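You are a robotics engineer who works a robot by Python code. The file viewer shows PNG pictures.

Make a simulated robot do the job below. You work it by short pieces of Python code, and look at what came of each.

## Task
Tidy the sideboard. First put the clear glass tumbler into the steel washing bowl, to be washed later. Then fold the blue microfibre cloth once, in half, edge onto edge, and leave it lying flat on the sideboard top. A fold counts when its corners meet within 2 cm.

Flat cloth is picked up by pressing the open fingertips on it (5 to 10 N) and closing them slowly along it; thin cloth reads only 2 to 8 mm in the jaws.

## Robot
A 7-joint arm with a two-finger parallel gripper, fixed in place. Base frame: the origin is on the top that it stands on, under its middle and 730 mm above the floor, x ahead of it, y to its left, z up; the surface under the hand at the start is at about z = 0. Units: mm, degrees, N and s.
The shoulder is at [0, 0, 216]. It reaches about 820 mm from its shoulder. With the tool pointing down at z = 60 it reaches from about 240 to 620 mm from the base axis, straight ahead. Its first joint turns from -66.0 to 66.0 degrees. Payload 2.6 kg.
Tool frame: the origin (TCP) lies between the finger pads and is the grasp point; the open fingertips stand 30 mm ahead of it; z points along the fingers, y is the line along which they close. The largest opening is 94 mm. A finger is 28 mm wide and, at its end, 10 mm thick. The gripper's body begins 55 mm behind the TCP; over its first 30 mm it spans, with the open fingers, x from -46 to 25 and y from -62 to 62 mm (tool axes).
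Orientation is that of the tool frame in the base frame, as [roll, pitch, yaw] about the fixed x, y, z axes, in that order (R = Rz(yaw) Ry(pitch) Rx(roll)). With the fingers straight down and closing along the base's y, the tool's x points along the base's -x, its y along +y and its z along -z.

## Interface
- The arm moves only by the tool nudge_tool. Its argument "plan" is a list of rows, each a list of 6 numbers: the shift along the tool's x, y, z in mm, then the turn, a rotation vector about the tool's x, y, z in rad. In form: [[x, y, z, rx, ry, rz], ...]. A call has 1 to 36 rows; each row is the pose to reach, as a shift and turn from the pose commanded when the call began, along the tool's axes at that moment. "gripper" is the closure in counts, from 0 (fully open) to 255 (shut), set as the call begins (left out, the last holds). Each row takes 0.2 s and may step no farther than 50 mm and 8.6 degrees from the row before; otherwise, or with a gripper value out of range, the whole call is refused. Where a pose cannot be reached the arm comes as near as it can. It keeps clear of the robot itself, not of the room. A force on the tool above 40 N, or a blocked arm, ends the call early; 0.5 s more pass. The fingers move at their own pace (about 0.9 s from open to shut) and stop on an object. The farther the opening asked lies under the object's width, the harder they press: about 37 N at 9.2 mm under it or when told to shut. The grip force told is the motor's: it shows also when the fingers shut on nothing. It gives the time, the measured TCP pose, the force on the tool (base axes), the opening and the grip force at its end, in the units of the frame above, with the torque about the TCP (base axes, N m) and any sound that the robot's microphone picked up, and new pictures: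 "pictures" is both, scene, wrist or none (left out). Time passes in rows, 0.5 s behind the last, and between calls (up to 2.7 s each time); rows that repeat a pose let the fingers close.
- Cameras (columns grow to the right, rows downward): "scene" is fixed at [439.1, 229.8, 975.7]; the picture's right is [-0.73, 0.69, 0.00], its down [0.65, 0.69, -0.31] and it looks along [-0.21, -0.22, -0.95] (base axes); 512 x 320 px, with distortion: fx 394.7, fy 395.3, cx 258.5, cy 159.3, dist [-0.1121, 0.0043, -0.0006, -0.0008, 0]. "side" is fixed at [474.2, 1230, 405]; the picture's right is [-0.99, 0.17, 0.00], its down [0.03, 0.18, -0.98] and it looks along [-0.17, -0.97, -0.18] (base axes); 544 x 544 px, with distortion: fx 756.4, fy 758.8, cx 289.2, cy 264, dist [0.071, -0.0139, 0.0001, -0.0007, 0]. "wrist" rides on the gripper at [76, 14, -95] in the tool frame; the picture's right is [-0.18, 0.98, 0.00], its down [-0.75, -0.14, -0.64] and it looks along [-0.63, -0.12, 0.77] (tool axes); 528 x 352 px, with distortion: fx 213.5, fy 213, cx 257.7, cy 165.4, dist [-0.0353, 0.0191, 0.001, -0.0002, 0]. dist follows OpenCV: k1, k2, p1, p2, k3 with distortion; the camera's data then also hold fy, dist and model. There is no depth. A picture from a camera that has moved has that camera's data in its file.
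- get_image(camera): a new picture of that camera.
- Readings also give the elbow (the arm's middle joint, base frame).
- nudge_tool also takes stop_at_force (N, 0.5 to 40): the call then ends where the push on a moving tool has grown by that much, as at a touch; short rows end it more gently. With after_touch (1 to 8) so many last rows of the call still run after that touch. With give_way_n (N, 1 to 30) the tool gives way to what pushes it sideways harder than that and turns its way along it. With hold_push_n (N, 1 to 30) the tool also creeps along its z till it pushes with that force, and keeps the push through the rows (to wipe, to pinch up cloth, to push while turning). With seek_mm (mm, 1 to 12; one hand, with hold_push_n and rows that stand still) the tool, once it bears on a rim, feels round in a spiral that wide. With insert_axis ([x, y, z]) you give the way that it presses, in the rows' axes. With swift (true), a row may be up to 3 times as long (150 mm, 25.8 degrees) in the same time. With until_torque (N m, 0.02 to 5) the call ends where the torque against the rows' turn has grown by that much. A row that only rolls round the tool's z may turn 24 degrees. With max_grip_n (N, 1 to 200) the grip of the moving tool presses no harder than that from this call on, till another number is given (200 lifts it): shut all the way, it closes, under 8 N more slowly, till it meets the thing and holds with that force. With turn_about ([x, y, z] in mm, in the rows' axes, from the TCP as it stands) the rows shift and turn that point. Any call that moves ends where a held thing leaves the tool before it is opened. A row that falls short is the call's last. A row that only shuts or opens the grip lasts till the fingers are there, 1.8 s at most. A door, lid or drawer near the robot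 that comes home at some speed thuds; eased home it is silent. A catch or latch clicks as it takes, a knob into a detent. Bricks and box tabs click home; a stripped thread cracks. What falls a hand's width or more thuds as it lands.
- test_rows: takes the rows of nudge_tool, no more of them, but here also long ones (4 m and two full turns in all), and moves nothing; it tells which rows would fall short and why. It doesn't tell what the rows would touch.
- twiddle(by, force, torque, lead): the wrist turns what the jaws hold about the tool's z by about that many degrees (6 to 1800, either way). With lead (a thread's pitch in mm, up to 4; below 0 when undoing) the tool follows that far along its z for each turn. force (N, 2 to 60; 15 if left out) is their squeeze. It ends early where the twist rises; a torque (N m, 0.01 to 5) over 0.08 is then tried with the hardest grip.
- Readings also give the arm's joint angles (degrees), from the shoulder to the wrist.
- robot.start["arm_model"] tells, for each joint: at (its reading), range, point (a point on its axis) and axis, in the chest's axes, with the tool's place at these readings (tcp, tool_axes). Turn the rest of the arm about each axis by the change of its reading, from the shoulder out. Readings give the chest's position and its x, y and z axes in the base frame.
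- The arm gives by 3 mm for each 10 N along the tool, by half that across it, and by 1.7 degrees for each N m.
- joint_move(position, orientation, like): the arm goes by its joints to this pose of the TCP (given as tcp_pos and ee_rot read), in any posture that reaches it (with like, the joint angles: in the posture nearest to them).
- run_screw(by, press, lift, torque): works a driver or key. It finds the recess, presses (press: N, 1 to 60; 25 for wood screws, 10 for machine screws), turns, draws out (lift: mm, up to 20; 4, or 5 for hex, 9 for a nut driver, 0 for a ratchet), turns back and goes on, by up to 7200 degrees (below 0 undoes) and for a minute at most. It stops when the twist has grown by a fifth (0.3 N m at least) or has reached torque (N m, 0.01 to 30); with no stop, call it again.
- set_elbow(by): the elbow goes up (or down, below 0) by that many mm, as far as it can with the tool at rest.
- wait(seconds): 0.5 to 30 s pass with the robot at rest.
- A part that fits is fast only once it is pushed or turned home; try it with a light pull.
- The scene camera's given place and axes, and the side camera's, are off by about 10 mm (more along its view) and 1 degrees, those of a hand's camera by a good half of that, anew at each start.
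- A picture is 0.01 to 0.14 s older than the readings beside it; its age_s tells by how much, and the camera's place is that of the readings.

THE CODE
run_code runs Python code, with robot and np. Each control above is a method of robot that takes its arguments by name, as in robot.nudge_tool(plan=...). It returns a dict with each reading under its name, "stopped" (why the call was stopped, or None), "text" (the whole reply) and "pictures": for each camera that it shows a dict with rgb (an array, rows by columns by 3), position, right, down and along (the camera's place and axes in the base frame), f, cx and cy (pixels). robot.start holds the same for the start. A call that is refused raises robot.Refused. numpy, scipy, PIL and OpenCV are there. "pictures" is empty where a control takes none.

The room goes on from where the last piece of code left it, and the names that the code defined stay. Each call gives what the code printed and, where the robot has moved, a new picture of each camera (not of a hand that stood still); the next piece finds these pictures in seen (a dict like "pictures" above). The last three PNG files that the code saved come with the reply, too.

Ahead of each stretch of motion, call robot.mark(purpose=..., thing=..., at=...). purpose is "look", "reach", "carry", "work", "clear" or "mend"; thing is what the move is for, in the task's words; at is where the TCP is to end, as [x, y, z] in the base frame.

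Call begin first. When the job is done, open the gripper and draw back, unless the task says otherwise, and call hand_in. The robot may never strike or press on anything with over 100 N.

Request:
begin()

```text
The code runs in /workdir/runs/start0.
clock: 0.0
tcp_pos: [293.8, 338.2, 318.9]
ee_rot: [-180.0, 0.1, -180.0]
contact_force: [-0.2, -0.1, -1.1]
moment: [0.01, 0.0, 0.0]
width: 93.7
grasp_force: 0.1
joint angles: [-48.6, 21.2, 0.6, 69.5, -35.0, 108.5, 14.4]
elbow: [90.1, 104.6, 492.0]
chest position: [0.5, -0.3, 215.8]
chest axes: [[1.0, 0.0004, 0.0], [-0.0004, 1.0, 0.0], [0.0, 0.0, 1.0]]
at 0 s; pictures: scene, wrist, side
```

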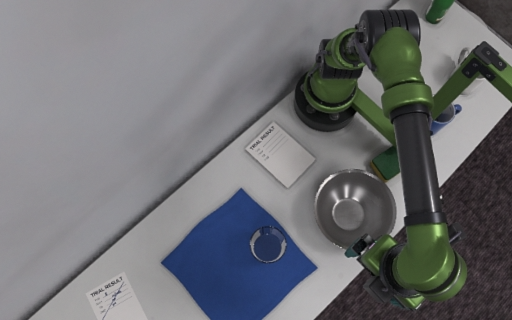

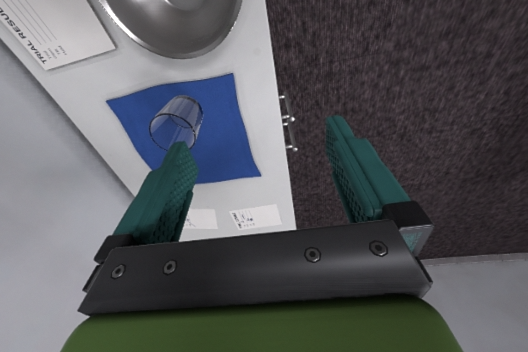

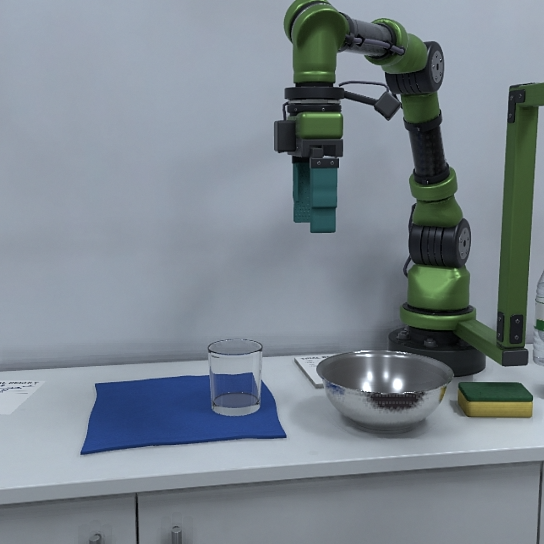

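```python
import cv2, json
from PIL import Image
st=robot.start
print({k:v for k,v in st.items() if k not in('pictures',)})
for n,p in st['pictures'].items():
    print(n,{k:v for k,v in p.items() if k!='rgb'})
def up(img,name,box=None,s=3):
    im=Image.fromarray(img)
    if box: im=im.crop(box)
    im=im.resize((im.width*s,im.height*s),Image.BICUBIC); im.save(name)
up(st['pictures']['scene']['rgb'],'a.png',s=3)
up(st['pictures']['wrist']['rgb'],'b.png',s=3)
up(st['pictures']['side']['rgb'],'c.png',(0,280,544,544),s=3)
```

```text
{'stopped': None, 'text': 'clock: 0.0\ntcp_pos: [293.8, 338.2, 318.9]\nee_rot: [-180.0, 0.1, -180.0]\ncontact_force: [-0.2, -0.1, -1.1]\nmoment: [0.01, 0.0, 0.0]\nwidth: 93.7\ngrasp_force: 0.1\njoint angles: [-48.6, 21.2, 0.6, 69.5, -35.0, 108.5, 14.4]\nelbow: [90.1, 104.6, 492.0]\nchest position: [0.5, -0.3, 215.8]\nchest axes: [[1.0, 0.0004, 0.0], [-0.0004, 1.0, 0.0], [0.0, 0.0, 1.0]]', 'clock': 0.0, 'tcp_pos': [293.8, 338.2, 318.9], 'ee_rot': [-180.0, 0.1, -180.0], 'contact_force': [-0.2, -0.1, -1.1], 'moment': [0.01, 0.0, 0.0], 'width': 93.7, 'grasp_force': 0.1, 'joint angles': [-48.6, 21.2, 0.6, 69.5, -35.0, 108.5, 14.4], 'elbow': [90.1, 104.6, 492.0], 'chest position': [0.5, -0.3, 215.8], 'chest axes': [[1.0, 0.0004, 0.0], [-0.0004, 1.0, 0.0], [0.0, 0.0, 1.0]], 'arm_model': {'at': [-48.58, 21.2, 0.63, 69.5, -35.02, 108.51, 14.36], 'range': [[-64.0, 64.0], [-84.0, 118.0], [-147.0, 147.0], [2.0, 147.0], [-164.0, 164.0], [-164.0, 164.0], [-172.0, 172.0]], 'point': [[0.0, 0.0, -116.0], [0.0, 0.0, 0.0], [22.3, 25.2, 86.7], [91.1, 103.7, 279.0], [156.2, 178.9, 305.6], [294.1, 338.4, 303.0], [294.1, 338.4, 238.0]], 'axis': [[0.0, 0.0, -1.0], [-0.7499, 0.6616, 0.0], [0.2393, 0.2712, 0.9323], [-0.7566, 0.6539, 0.004], [0.6538, 0.7566, -0.0122],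 [-0.215, 0.8388, -0.5001], [-0.0001, 0.0, -1.0]], 'slides': [False, False, False, False, False, False, False], 'tcp': [294.1, 338.4, 103.0], 'tool_axes': [[-1.0, -0.0003, 0.0001], [-0.0003, 1.0, 0.0], [-0.0001, 0.0, -1.0]]}}
scene {'position': array([439.1, 229.8, 975.7]), 'right': array([-0.7277,  0.6859,  0.    ]), 'down': array([ 0.6528,  0.6926, -0.3069]), 'along': array([-0.2105, -0.2234, -0.9517]), 'f': 394.7, 'cx': 258.5, 'cy': 159.3, 'fy': 395.3, 'dist': array([-0.1121,  0.0043, -0.0006, -0.0008,  0.    ]), 'model': 'radial', 'age_s': 0.092}
wrist {'position': array([219.4, 352.8, 414.5]), 'right': array([1.836e-01, 9.830e-01, 3.000e-04]), 'down': array([ 0.7535, -0.1411,  0.642 ]), 'along': array([ 0.6312, -0.1177, -0.7666]), 'f': 213.5, 'cx': 257.7, 'cy': 165.4, 'fy': 213.0, 'dist': array([-0.0353,  0.0191,  0.001 , -0.0002,  0.    ]), 'model': 'radial', 'age_s': 0.118}
side {'position': array([ 474.2, 1230. ,  405. ]), 'right': array([-0.9851,  0.1719,  0.    ]), 'down': array([ 0.0308,  0.1764, -0.9838]), 'along': array([-0.1692, -0.9692, -0.179 ]), 'f': 756.4, 'cx': 289.2, 'cy': 264.0, 'fy': 758.8, 'dist': array([ 0.071 , -0.0139,  0.0001, -0.0007,  0.    ]), 'model': 'radial', 'age_s': 0.106}
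at 0 s; pictures: a.png, b.png, c.png
```

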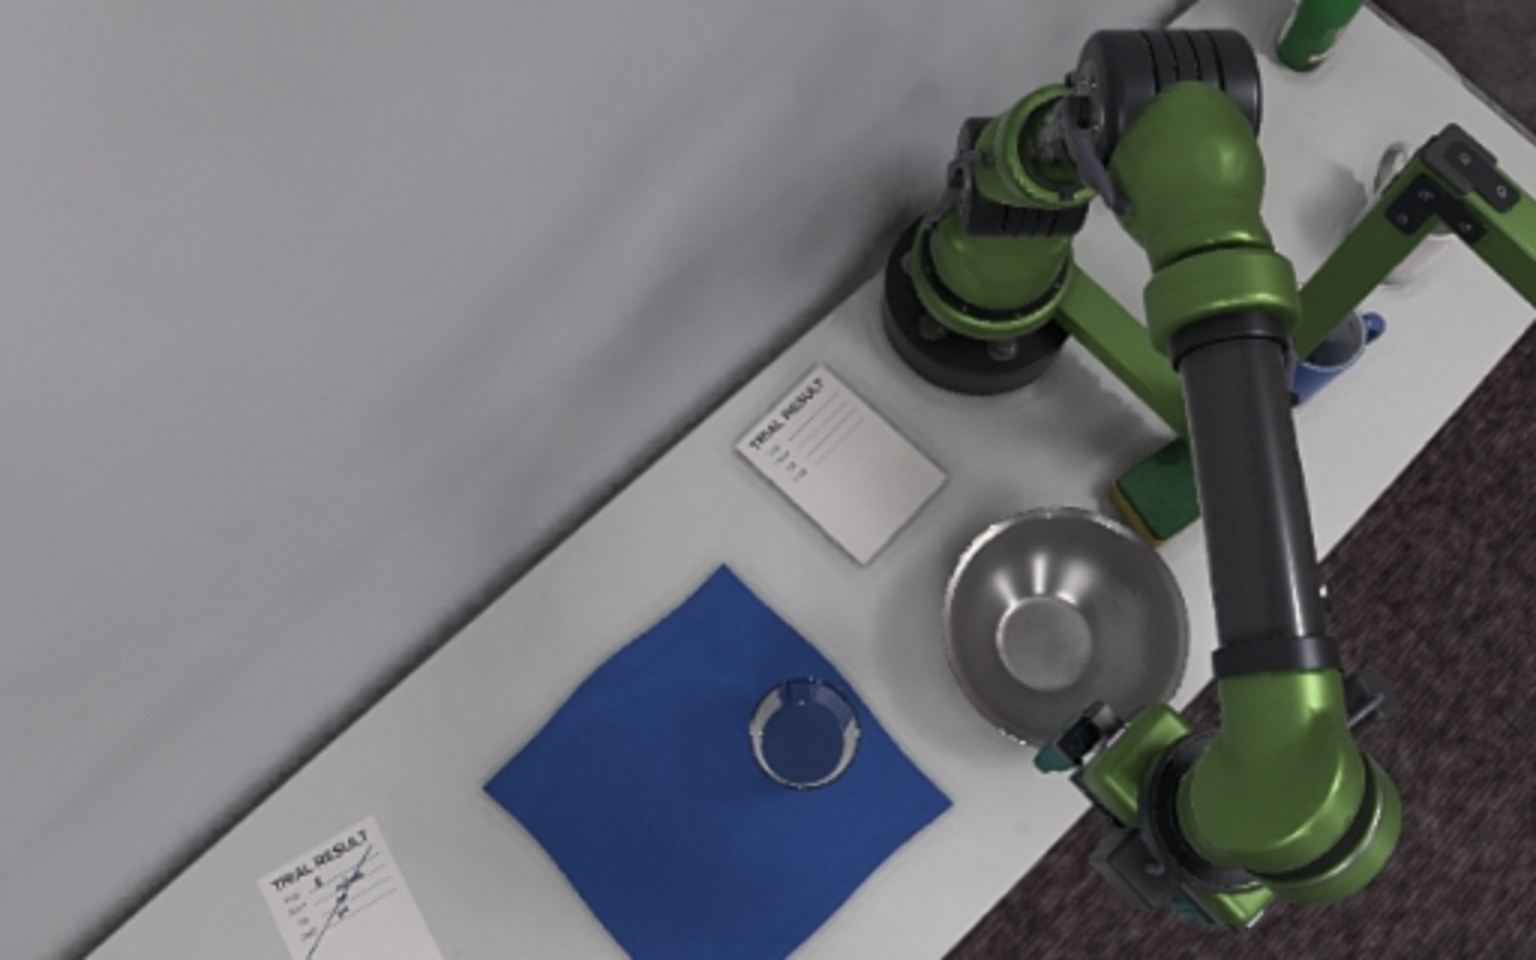

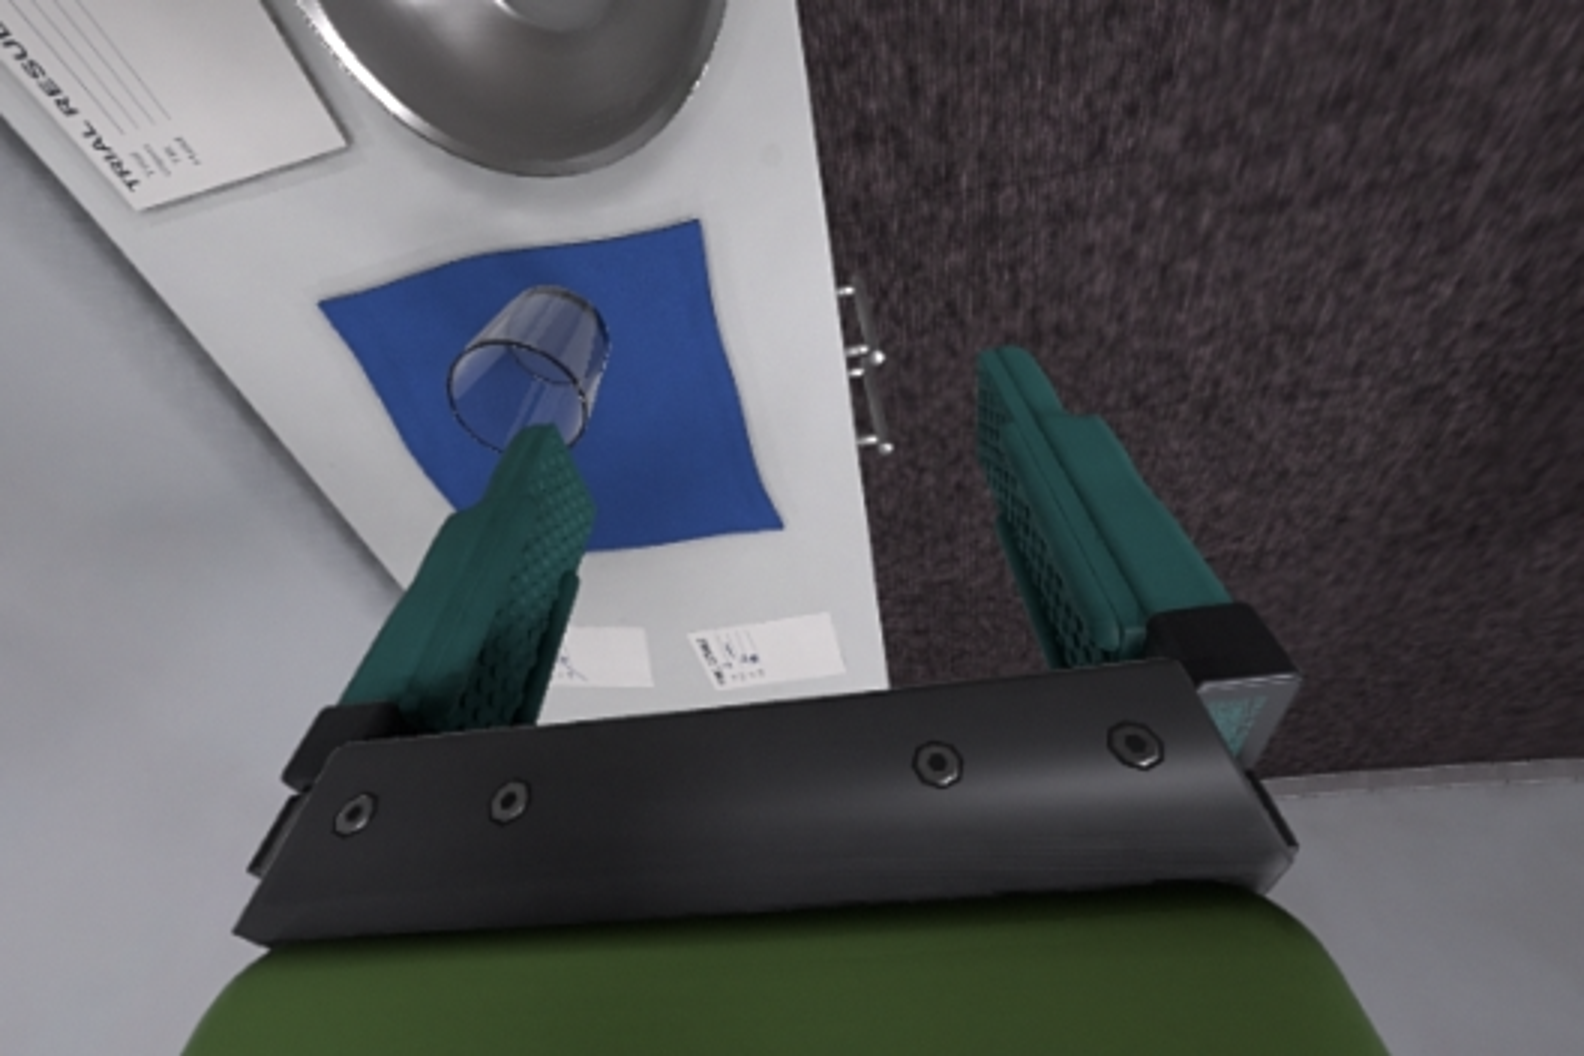

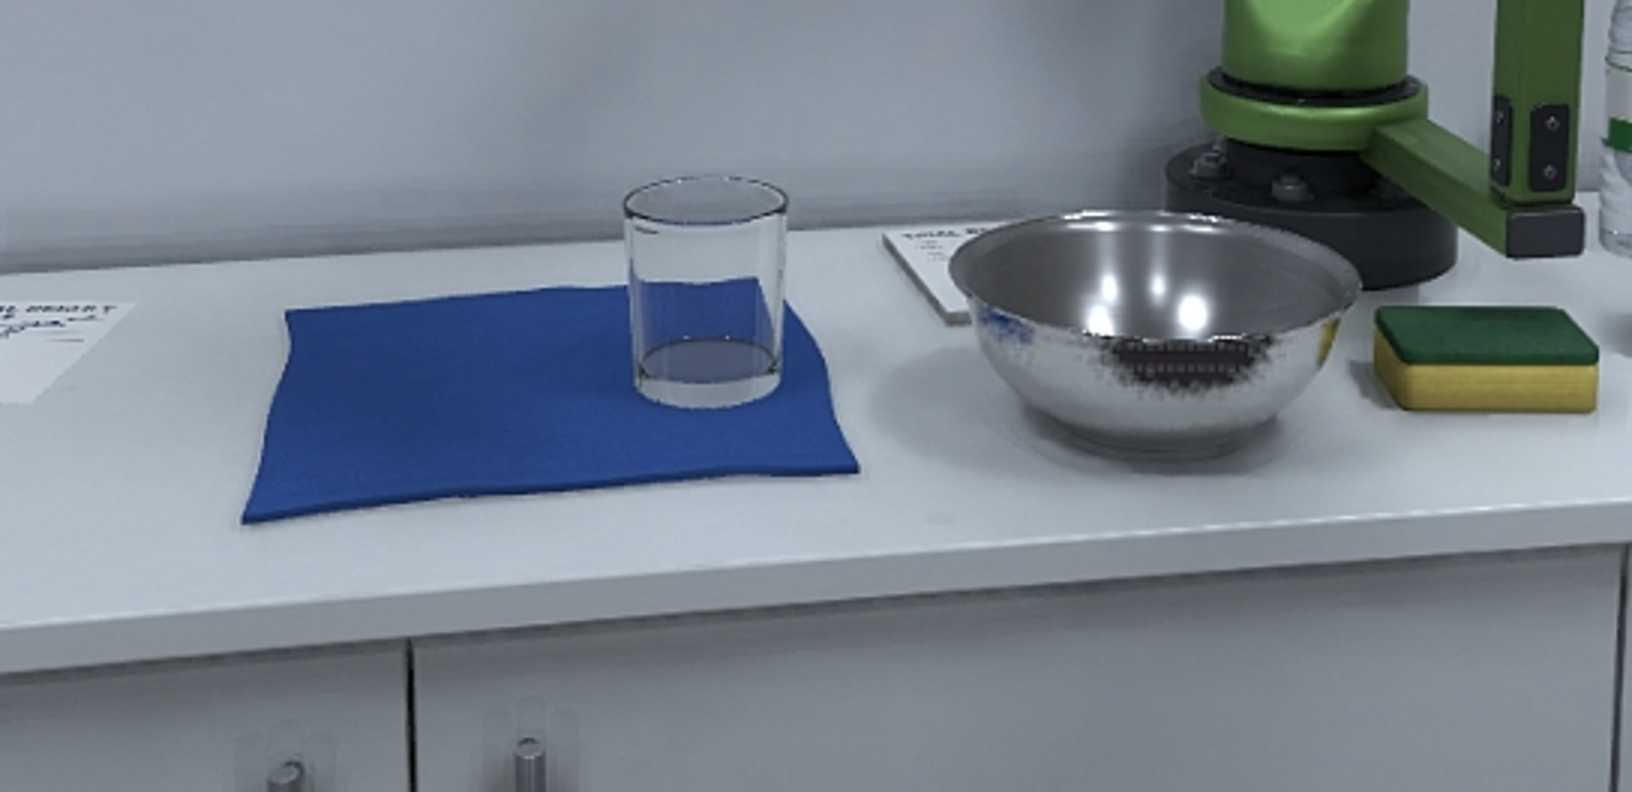

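```python
from scipy.spatial.transform import Rotation as Rot
from scipy.optimize import least_squares
def K(p): return np.array([[p['f'],0,p['cx']],[0,p['fy'],p['cy']],[0,0,1]])
def Rc(p): return np.stack([p['right'],p['down'],p['along']],1)
def ray(p,u,v):
    x=cv2.undistortPoints(np.array([[[u,v]]],float),K(p),np.array(p['dist'],float))[0,0]
    d=Rc(p)@np.array([x[0],x[1],1]); return np.array(p['position'],float),d/np.linalg.norm(d)
def onz(p,u,v,z=0):
    o,d=ray(p,u,v); return o+d*(z-o[2])/d[2]
def proj(p,X):
    X=np.atleast_2d(X).astype(float); c=(X-p['position'])@Rc(p)
    return cv2.projectPoints(c,np.zeros(3),np.zeros(3),K(p),np.array(p['dist'],float))[0][:,0]
def tri(obs):
    A=np.zeros((3,3));b=np.zeros(3)
    for p,u,v in obs:
        o,d=ray(p,u,v); M=np.eye(3)-np.outer(d,d); A+=M;b+=M@o
    X=np.linalg.solve(A,b); return X,[np.round(proj(p,X)[0]-[u,v],1) for p,u,v in obs]
np.set_printoptions(precision=1,suppress=True)
S0,W0,D0=[st['pictures'][k] for k in('scene','wrist','side')]
def f3(u,v,s=3,ox=0,oy=0): return ((u+.5)/s-.5+ox,(v+.5)/s-.5+oy)
cs={'A(near base,wall)':[f3(724,564),f3(318,303),f3(757,278,oy=280)],
'B(near base,front)':[f3(953,802),f3(698,219),f3(859,467,oy=280)],
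'C(far,front)':[None,f3(784,528),f3(243,519,oy=280)],
'D(far,wall)':[f3(483,789),None,f3(285,311,oy=280)],
'pad1':[f3(864,565),f3(347,146),f3(947,316,oy=280)],
'pad2':[f3(734,445),f3(138,209),f3(882,232,oy=280)],}
for k,v in cs.items():
    obs=[(p,)+tuple(x) for p,x in zip((S0,W0,D0),v) if x is not None]
    print(k,[onz(*o,z=2) for o in obs],tri(obs))
```

```text
A(near base,wall) [array([307.8,  25.7,   2. ]), array([332.9,  17.5,   2. ]), array([327.2,  27.5,   2. ])] (array([322.1,  26.7,   7.5]), [array([-4.1,  3.5]), array([-0.8, -4.8]), array([ 3. , -3.6])])
B(near base,front) [array([307.3, 296.6,   2. ]), array([329. , 284.6,   2. ]), array([315. , 293.6,   2. ])] (array([316.7, 292.3,   7.6]), [array([-3.7,  1.3]), array([ 2.1, -6.9]), array([-1.3, -4.4])])
C(far,front) [array([595.3, 291.5,   2. ]), array([576.8, 299.4,   2. ])] (array([582.4, 294.3,   5.5]), [array([ 0.2, -2.8]), array([-4.3, -4. ])])
D(far,wall) [array([576.5,  30. ,   2. ]), array([579.9,  36.2,   2. ])] (array([578.7,  29.5,  -0.4]), [array([-0.6,  0.5]), array([ 1.2, -0. ])])
pad1 [array([222.3, 107.6,   2. ]), array([250.5,  94.5,   2. ]), array([236.1, 106.9,   2. ])] (array([236.8, 106.3,   9.1]), [array([-4.3,  2.8]), array([-0.8, -9.5]), array([-0.5, -4.5])])
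pad2 [array([229.4, -46.8,   2. ]), array([258.3, -52.8,   2. ]), array([243.7, -43.9,   2. ])] (array([244.3, -43.6,   7.9]), [array([-3.5,  3.8]), array([-4.8, -8.2]), array([-0.2, -3.2])])
at 0 s; pictures: none, as the robot has not moved
```

```python
def crop(p,name,box,s=8,pts=None,gain=1.0):
    img=np.clip(p['rgb'].astype(float)*gain,0,255).astype(np.uint8)
    x0,y0,x1,y1=box
    im=cv2.resize(img[y0:y1,x0:x1],None,fx=s,fy=s,interpolation=cv2.INTER_CUBIC)
    step=10 if s>=5 else 20
    for x in range((x0//step+1)*step,x1,step):
        X=int((x-x0+.5)*s); cv2.line(im,(X,0),(X,8),(255,255,0),1); cv2.putText(im,str(x),(X-12,20),0,.4,(255,255,0),1)
    for y in range((y0//step+1)*step,y1,step):
        Y=int((y-y0+.5)*s); cv2.line(im,(0,Y),(8,Y),(255,255,0),1); cv2.putText(im,str(y),(10,Y+4),0,.4,(255,255,0),1)
    if pts is not None:
        for u,v in pts:
            if abs(u)<5000 and abs(v)<5000: cv2.circle(im,(int((u-x0+.5)*s),int((v-y0+.5)*s)),2,(255,0,0),-1)
    Image.fromarray(im).save(name)
def Rtool(r): return Rot.from_euler('xyz',r['ee_rot'],degrees=True).as_matrix()
def tips(r,w=None):
    w=r['width'] if w is None else w
    P=[[x,sy*(w/2+t),30] for x in(-14,14) for sy in(-1,1) for t in (0,10)]
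    return np.array(r['tcp_pos'])+np.array(P)@Rtool(r).T
crop(D0,'a.png',(260,100,380,250),8,proj(D0,tips(st)),1.3)
crop(W0,'b.png',(130,80,400,220),5,proj(W0,tips(st)),1.3)
crop(S0,'c.png',(230,150,440,320),6,proj(S0,tips(st)),1.3)
```

```text
at 0 s; pictures: a.png, b.png, c.png
```

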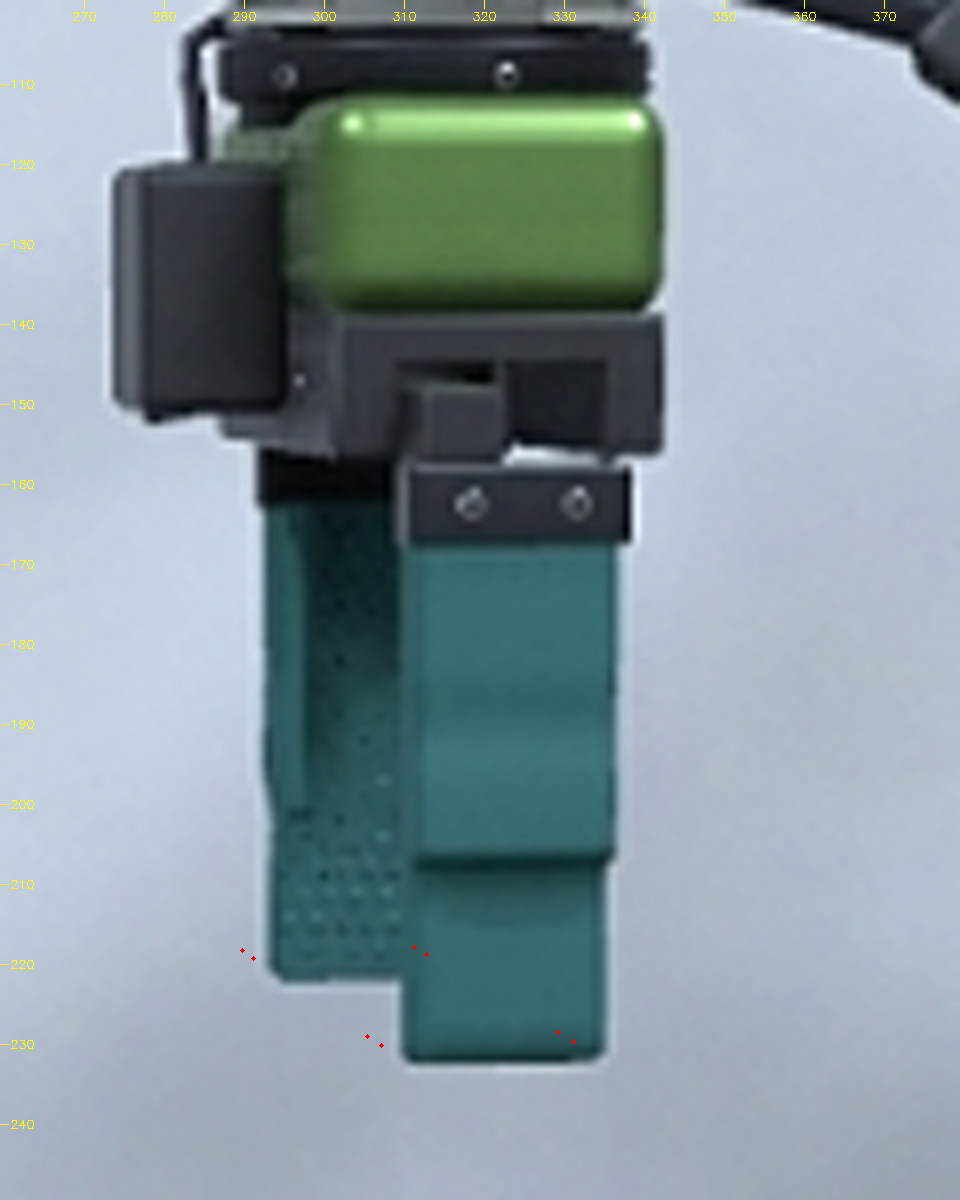

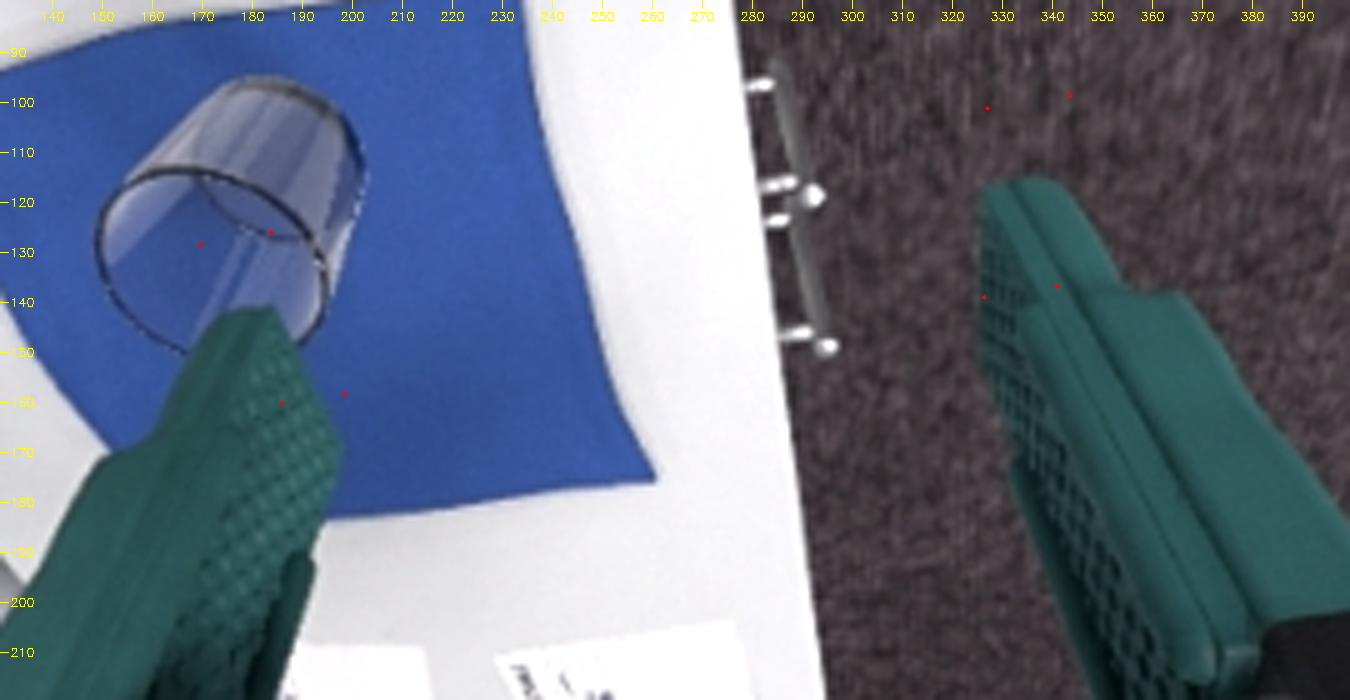

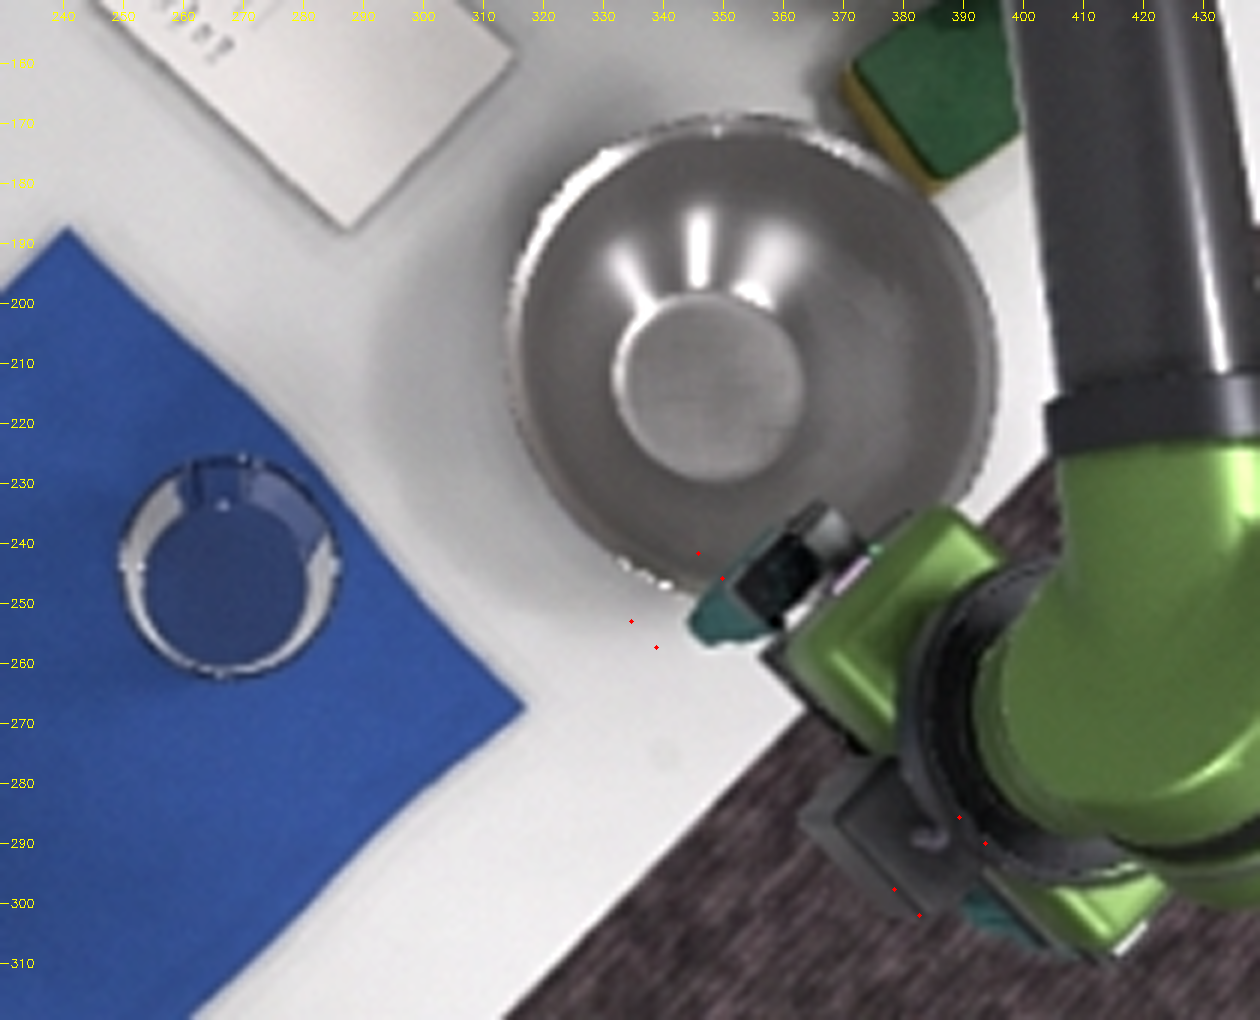

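```python
crop(D0,'a.png',(190,325,300,445),9,None,1.3)
crop(D0,'b.png',(285,310,544,440),6,None,1.3)
crop(S0,'c.png',(235,60,385,195),8,None,1.5)
```

```text
at 0 s; pictures: a.png, b.png, c.png
```

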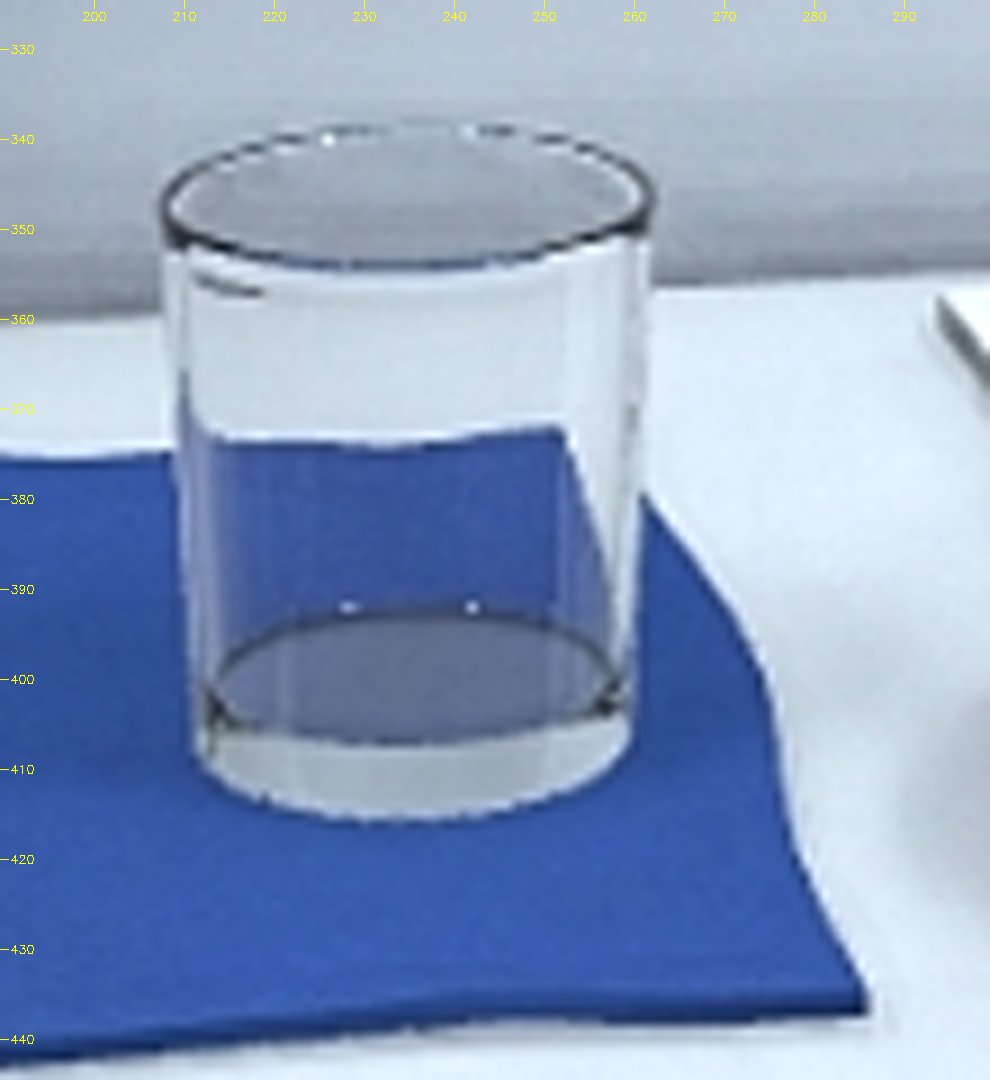

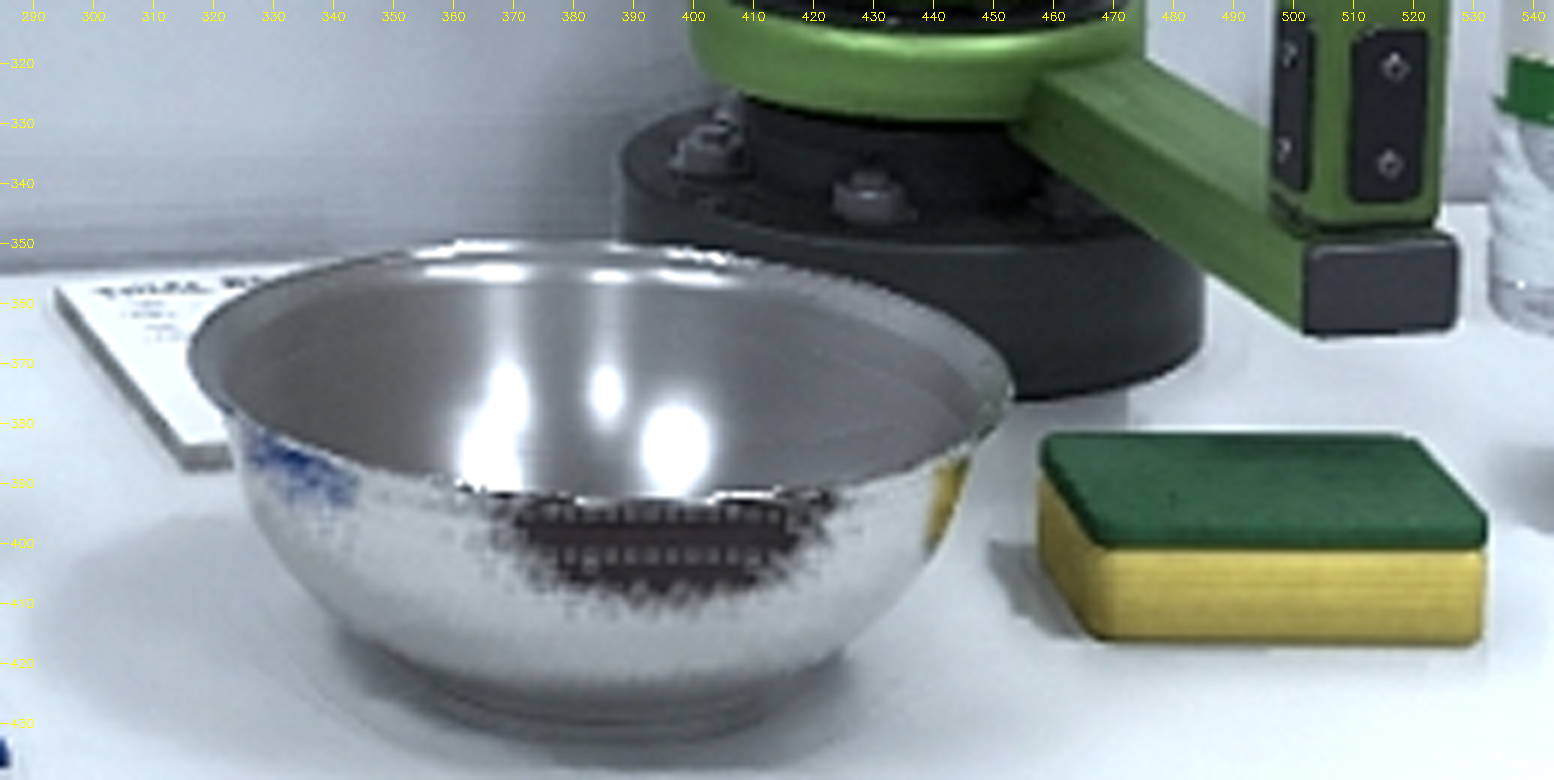

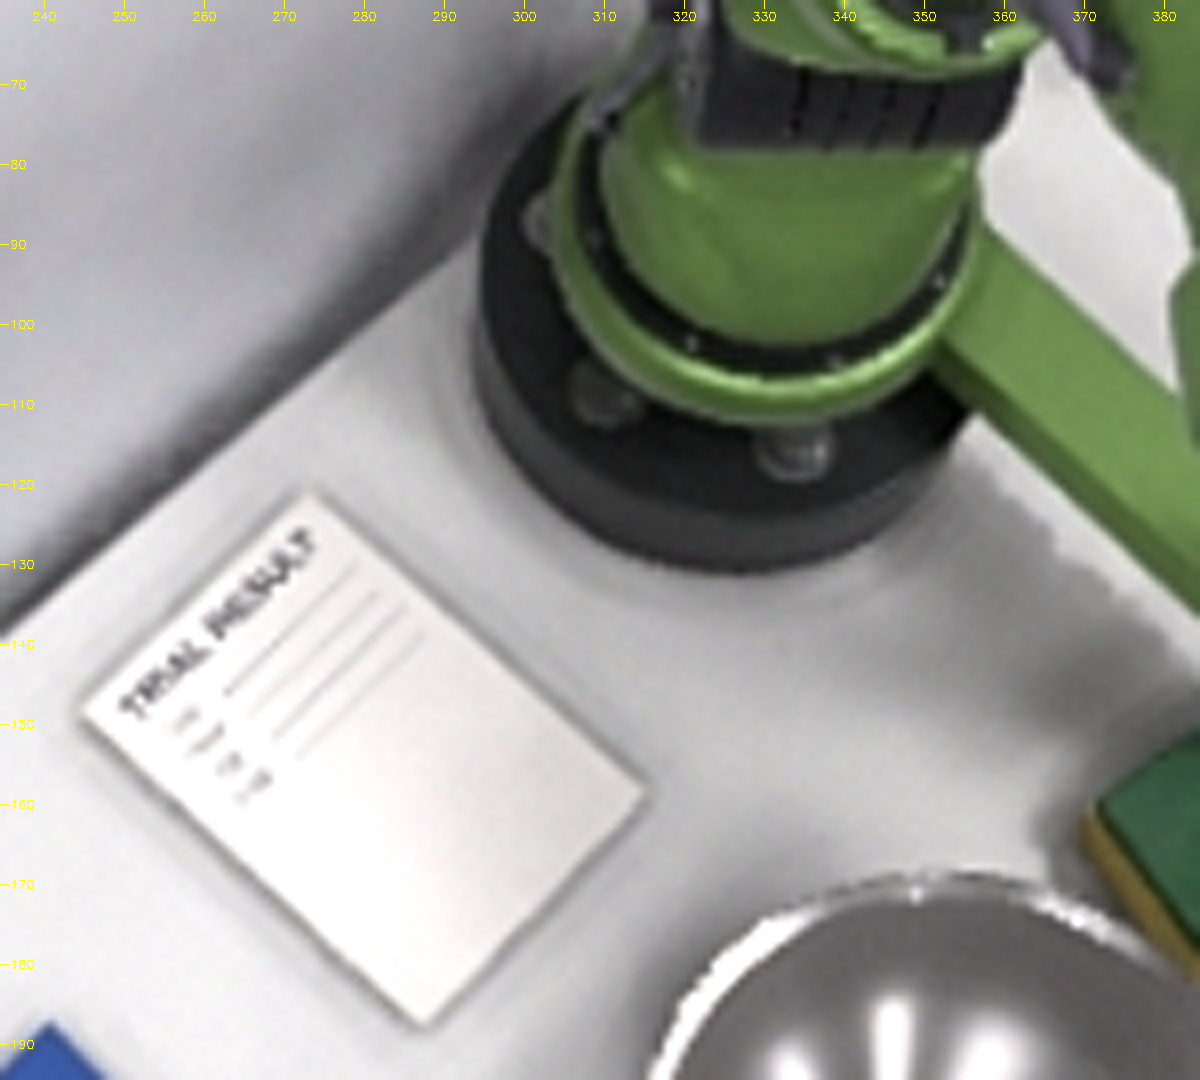

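```python
def c2p(x,y,s,x0,y0): return (x/s-.5+x0,y/s-.5+y0)
CAL={'scene':np.zeros(6),'side':np.zeros(6),'wrist':np.zeros(6)}
def cor(p,name,c=None):
    c=CAL[name] if c is None else c
    R=Rc(p); U,_,Vt=np.linalg.svd(R); R=U@Vt
    R2=R@Rot.from_rotvec(np.radians(c[3:])).as_matrix()
    q=dict(p); q['position']=np.array(p['position'])+R@c[:3]; q['right'],q['down'],q['along']=R2.T; return q
PIC={'S0':(S0,'scene'),'W0':(W0,'wrist'),'D0':(D0,'side')}
PT={}  # name: init, z prior (mean, sd)
OB=[]  # pic,name,u,v,sd
zp={'A':(4,1.5),'B':(4,1.5),'C':(4,1.5),'D':(4,1.5),'pad1':(6,3),'pad2':(6,3)}
for k,v in cs.items():
    n=k.split('(')[0]
    obs=[(p,)+tuple(x) for p,x in zip((S0,W0,D0),v) if x is not None]
    PT[n]=[tri(obs)[0],zp[n]]
    for pn,x in zip(('S0','W0','D0'),v):
        if x is not None: OB.append((pn,n,x[0],x[1],.7))
PT['spot']=[np.array([290,335,0.]),(0,.5)]
OB+=[('S0','spot')+c2p(663,752,6,230,150)+(1,),('W0','spot')+f3(770,155)+(1,),('D0','spot')+f3(939,518,oy=280)+(1,)]
PT['sh1']=[np.array([680,-30,0.]),(0.3,.5)]
OB+=[('S0','sh1')+f3(374,815)+(1,),('D0','sh1')+f3(137,303,oy=280)+(1.2,)]
FX=[] # pic, X, u,v, sd
def tp(r,P): return np.array(r['tcp_pos'])+Rtool(r)@np.array(P,float)
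h=st['width']/2
FX+=[('D0',tp(st,[-14,h+10,30]),310.9,232.2,1),('D0',tp(st,[14,h+10,30]),335.2,232,1),('D0',tp(st,[-14,-h-10,30]),293.2,221.3,1.2)]
FX+=[('W0',tp(st,[14,-h,30]),184.5,140.3,2),('W0',tp(st,[14,-h-10,30]),173,141.8,2.5),('W0',tp(st,[-14,-h,30]),199,169,2.5),
     ('W0',tp(st,[14,h,30]),325.7,116,2),('W0',tp(st,[14,h+10,30]),341,113.8,2.5),('W0',tp(st,[-14,h,30]),325.7,151,3)]
FX+=[('S0',tp(st,[-14,-h-10,30]),343.5,253,1.5),('S0',tp(st,[-14,-h,30]),347.5,257.5,1.5)]
CI={'grim':[np.array([372,180,90,37.]),{}],'gbase':[np.array([372,180,4,33.]),{2:(4,1.5)}],'brim':[np.array([180,240,70,95.]),{}],
    'flange':[np.array([0,0,0,85.]),{0:(0,.3),1:(0,.3),2:(0,.3)}],'ftop':[np.array([0,0,42,85.]),{0:(0,.3),1:(0,.3)}],'bflat':[np.array([180,240,4,38.]),{2:(4,3)}]}
CO=[]
def addc(pn,n,pts,s,x0,y0,sd=.7):
    for x,y in pts: CO.append((pn,n)+c2p(x,y,s,x0,y0)+(sd,))
addc('D0','grim',[(160,208),(657,198),(410,120),(410,268),(250,143),(570,140),(260,257),(560,252)],9,190,325)
addc('D0','gbase',[(194,755),(634,740),(410,822),(270,803),(560,797)],9,190,325)
addc('S0','grim',[(119,566),(341,566),(230,455),(230,679),(152,487),(309,487),(151,645),(308,645)],6,230,150)
addc('W0','grim',[(95,245),(180,168),(270,197),(331,290),(135,328),(125,183),(315,335)],5,130,80,1)
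addc('W0','gbase',[(260,75),(320,90),(360,135),(368,175),(225,85)],5,130,80,1)
addc('D0','brim',[(188,355),(1015,392),(550,240),(640,503),(300,277),(850,283),(400,474),(880,477)],6,285,310)
addc('S0','brim',[(505,345),(730,112),(999,370),(590,160),(920,178),(570,515),(660,588),(965,495)],6,230,150)
addc('W0','brim',[(298,5),(370,100),(460,158),(555,177),(650,143),(705,80),(727,10)],3,0,0,1)
addc('S0','bflat',[(620,385),(712,481),(806,385),(712,295),(645,452),(778,453)],6,230,150,1)
addc('S0','flange',[(475,370),(520,475),(620,555),(735,576),(850,548),(920,490)],8,235,60,1)
addc('S0','ftop',[(482,260),(510,385),(600,475),(750,517),(870,492),(520,160)],8,235,60,1.2)
addc('D0','flange',[(1040,401),(1130,385),(1190,358),(1205,335)],6,285,310,1)
addc('D0','ftop',[(620,160),(680,112),(700,222),(900,249),(1050,243),(1130,228)],6,285,310,1.2)
def solve(verbose=True):
    pn=list(PT);cn=list(CI);cams=['scene','side','wrist']
    x0=np.concatenate([CAL[c] for c in cams]+[PT[n][0] for n in pn]+[CI[n][0] for n in cn])
    def unpack(x):
        C={c:x[6*i:6*i+6] for i,c in enumerate(cams)}
        P={n:x[18+3*i:21+3*i] for i,n in enumerate(pn)}; o=18+3*len(pn)
        Q={n:x[o+4*i:o+4*i+4] for i,n in enumerate(cn)}
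        return C,P,Q
    def res(x,lab=None):
        C,P,Q=unpack(x); r=[]
        def add(l,v):
            v=np.atleast_1d(v); r.extend(v)
            if lab is not None: lab.append((l,v))
        for c in cams:
            s=np.array([7,7,14,.7,.7,.7])*(0.65 if c=='wrist' else 1); add(c,C[c]/s)
        pics={k:cor(p,c,C[c]) for k,(p,c) in PIC.items()}
        for n in pn:
            if PT[n][1]: add(n+'z',(P[n][2]-PT[n][1][0])/PT[n][1][1])
        for n in cn:
            for i,(m,s) in CI[n][1].items(): add(n+str(i),(Q[n][i]-m)/s)
        add('coax',(Q['grim'][:2]-Q['gbase'][:2])/.7); add('coaxb',(Q['brim'][:2]-Q['bflat'][:2])/.5); add('fl',(Q['flange'][3]-Q['ftop'][3])/1)
        for k,n,u,v,s in OB: add(k+n,(proj(pics[k],P[n])[0]-[u,v])/s)
        for k,X,u,v,s in FX: add(k+'fx',(proj(pics[k],X)[0]-[u,v])/s)
        th=np.linspace(0,2*np.pi,181); cache={}
        for k,n,u,v,s in CO:
            if (k,n) not in cache:
                q=Q[n]; cache[k,n]=proj(pics[k],np.stack([q[0]+q[3]*np.cos(th),q[1]+q[3]*np.sin(th),q[2]+0*th],1))
            uv=cache[k,n]; a=uv[:-1];d=uv[1:]-a; w=np.array([u,v])-a
            t=np.clip((w*d).sum(1)/(d*d).sum(1),0,1); i=np.argmin(((w-t[:,None]*d)**2).sum(1))
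            add(k+n,(d[i,0]*w[i,1]-d[i,1]*w[i,0])/np.linalg.norm(d[i])/s)
        return np.array(r)
    sol=least_squares(res,x0,loss='soft_l1',f_scale=1.5)
    C,P,Q=unpack(sol.x); sd=np.sqrt(np.diag(np.linalg.pinv(sol.jac.T@sol.jac))); Cs,Ps,Qs=unpack(sd)
    for c in cams: CAL[c]=C[c].copy(); print(c,np.round(C[c],2).tolist(),Cs[c])
    for n in pn: PT[n][0]=P[n].copy(); print(n,P[n],Ps[n])
    for n in cn: CI[n][0]=Q[n].copy(); print(n,Q[n],Qs[n])
    lab=[];r=res(sol.x,lab); print('rms',np.sqrt((r**2).mean()),[(l,v) for l,v in lab if np.abs(v).max()>1.8])
solve()
```

```text
scene [-4.75, 2.72, 21.51, -0.27, -0.51, -0.34] [4.5 4.3 3.5 0.3 0.3 0.3]
side [-6.94, 0.15, 2.86, 0.2, 0.17, -0.01] [2.6 2.5 3.8 0.1 0.1 0.2]
wrist [0.64, -7.99, -3.83, 0.21, -0.21, 0.07] [1.1 1.  1.5 0.2 0.3 0.2]
A [322.6  21.5   4.2] [1.8 2.4 1.1]
B [317.9 286.6   3.8] [1.1 1.6 1. ]
C [580.1 292.9   3.9] [1.7 2.6 1.1]
D [582.8  28.4   4.3] [1.9 3.1 1.2]
pad1 [238.6 100.7   5.4] [1.2 2.  1.4]
pad2 [246.5 -46.5   6. ] [1.4 2.5 1.6]
spot [291.9 336.6  -0. ] [1.3 1.8 0.5]
sh1 [662.8 -14.9   0.3] [2.4 3.9 0.5]
grim [373.1 173.   96.1  39.9] [1.  1.4 0.7 0.4]
gbase [373.  173.    4.7  35.5] [1.1 1.5 0.9 0.7]
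brim [173.  249.2  74.1  95. ] [0.8 1.1 0.8 0.5]
flange [ 0.   0.  -0.  84.2] [0.3 0.3 0.3 1. ]
ftop [ 0.  -0.  43.9 83.9] [0.3 0.3 1.4 1. ]
bflat [173.1 249.2   2.8  38.4] [1.  1.2 2.8 1.1]
rms 0.6131814971477453 [('D0A', array([5.8, 0.4]))]
at 0 s; pictures: none, as the robot has not moved
```

```python
OB[:]=[o for o in OB if not(o[0]=='D0' and o[1]=='A')]
from scipy.interpolate import CubicSpline
from scipy.spatial.transform import Slerp
RD=np.diag([-1.,1,-1])
def Rz(a): return Rot.from_euler('z',a,degrees=True).as_matrix()
def Ry(a): return Rot.from_euler('y',a,degrees=True).as_matrix()
def Rx(a): return Rot.from_euler('x',a,degrees=True).as_matrix()
last=st
CMD=[np.array(st['tcp_pos'],float),Rtool(st)]
def rows_of(poses,base=None):
    p0,R0=CMD if base is None else base
    return [list(map(float,np.r_[R0.T@(np.array(p)-p0),Rot.from_matrix(R0.T@R).as_rotvec()])) for p,R in poses]
def ease(t): return t*t*(3-2*t)
def bez(P,t):
    P=[np.array(p,float) for p in P]
    while len(P)>1: P=[a*(1-t)+b*t for a,b in zip(P[:-1],P[1:])]
    return P[0]
def curve(ctrl,R1,n,R0=None,r0=0,r1=1,e=ease):
    R0=CMD[1] if R0 is None else R0
    ts=np.linspace(0,1,400); pts=np.array([bez(ctrl,t) for t in ts]); s=np.r_[0,np.cumsum(np.linalg.norm(np.diff(pts,axis=0),axis=1))]
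    sl=Slerp([0,1],Rot.from_matrix([R0,R1])); out=[]
    for i in range(1,n+1):
        f=e(i/n); p=np.array([np.interp(f*s[-1],s,pts[:,k]) for k in range(3)])
        g=np.clip((i/n-r0)/(r1-r0),0,1); g=.5*g+.5*ease(g)
        out.append((p,sl(g).as_matrix()))
    return out
def steps(poses):
    q=[tuple(CMD)]+list(poses)
    return max(np.linalg.norm(a[0]-b[0]) for a,b in zip(q,q[1:])),max(np.degrees(Rot.from_matrix(a[1].T@b[1]).magnitude()) for a,b in zip(q,q[1:]))
def go(poses,**kw):
    global last
    r=robot.nudge_tool(plan=rows_of(poses),**kw); last=r
    if r['stopped'] or 'hold_push_n' in kw: CMD[:]=[np.array(r['tcp_pos'],float),Rtool(r)]
    else: CMD[:]=[np.array(poses[-1][0],float),poses[-1][1]]
    print(r['text']); return r
P=curve([CMD[0],[360,200,270],[373,173,230],[373,173,148]],RD,11)
print(steps(P)); print(robot.test_rows(plan=rows_of(P))['text'])
robot.mark(purpose='reach',thing='clear glass tumbler',at=[373,173,78])
r1=go(P,gripper=0)
```

```text
(np.float64(37.22984509251534), np.float64(0.011344853493613818))
every row is in reach
clock: 2.6
tcp_pos: [373.8, 173.2, 146.6]
ee_rot: [-180.0, 0.1, -180.0]
contact_force: [-0.9, 0.5, -0.2]
moment: [-0.03, 0.01, 0.02]
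width: 93.7
grasp_force: 0.1
joint angles: [-29.1, 21.3, -5.1, 102.4, -15.8, 66.2, 5.0]
elbow: [123.1, 68.0, 495.3]
joints allow a turn about the tool's z of: [180.0, -190.0]
chest position: [0.5, -0.3, 215.8]
chest axes: [[1.0, 0.0, 0.0], [0.0, 1.0, 0.0], [0.0, 0.0, 1.0]]
at 3 s; pictures: scene, wrist, side
```

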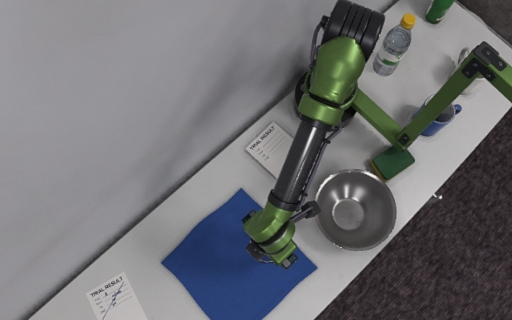

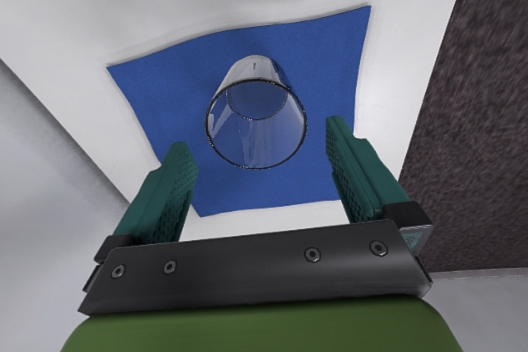

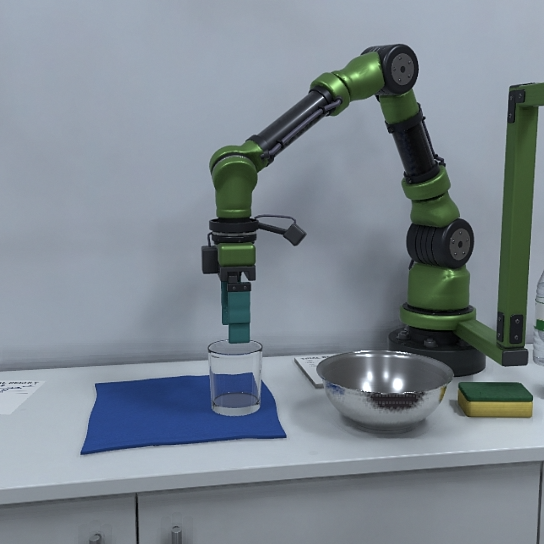

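```python
S1,W1,D1=seen['scene'],seen['wrist'],seen['side']
def circ(q,n=36):
    th=np.linspace(0,2*np.pi,n,endpoint=False); return np.stack([q[0]+q[3]*np.cos(th),q[1]+q[3]*np.sin(th),q[2]+0*th],1)
X=np.vstack([circ(CI['grim'][0]),circ(CI['gbase'][0]),[PT[k][0] for k in 'ABCD'],tips(r1)])
crop(W1,'a.png',(90,0,390,230),5,proj(cor(W1,'wrist'),X),1.2)
crop(D1,'b.png',(180,270,300,430),7,proj(cor(D1,'side'),X),1.2)
```

```text
at 3 s; pictures: a.png, b.png
```

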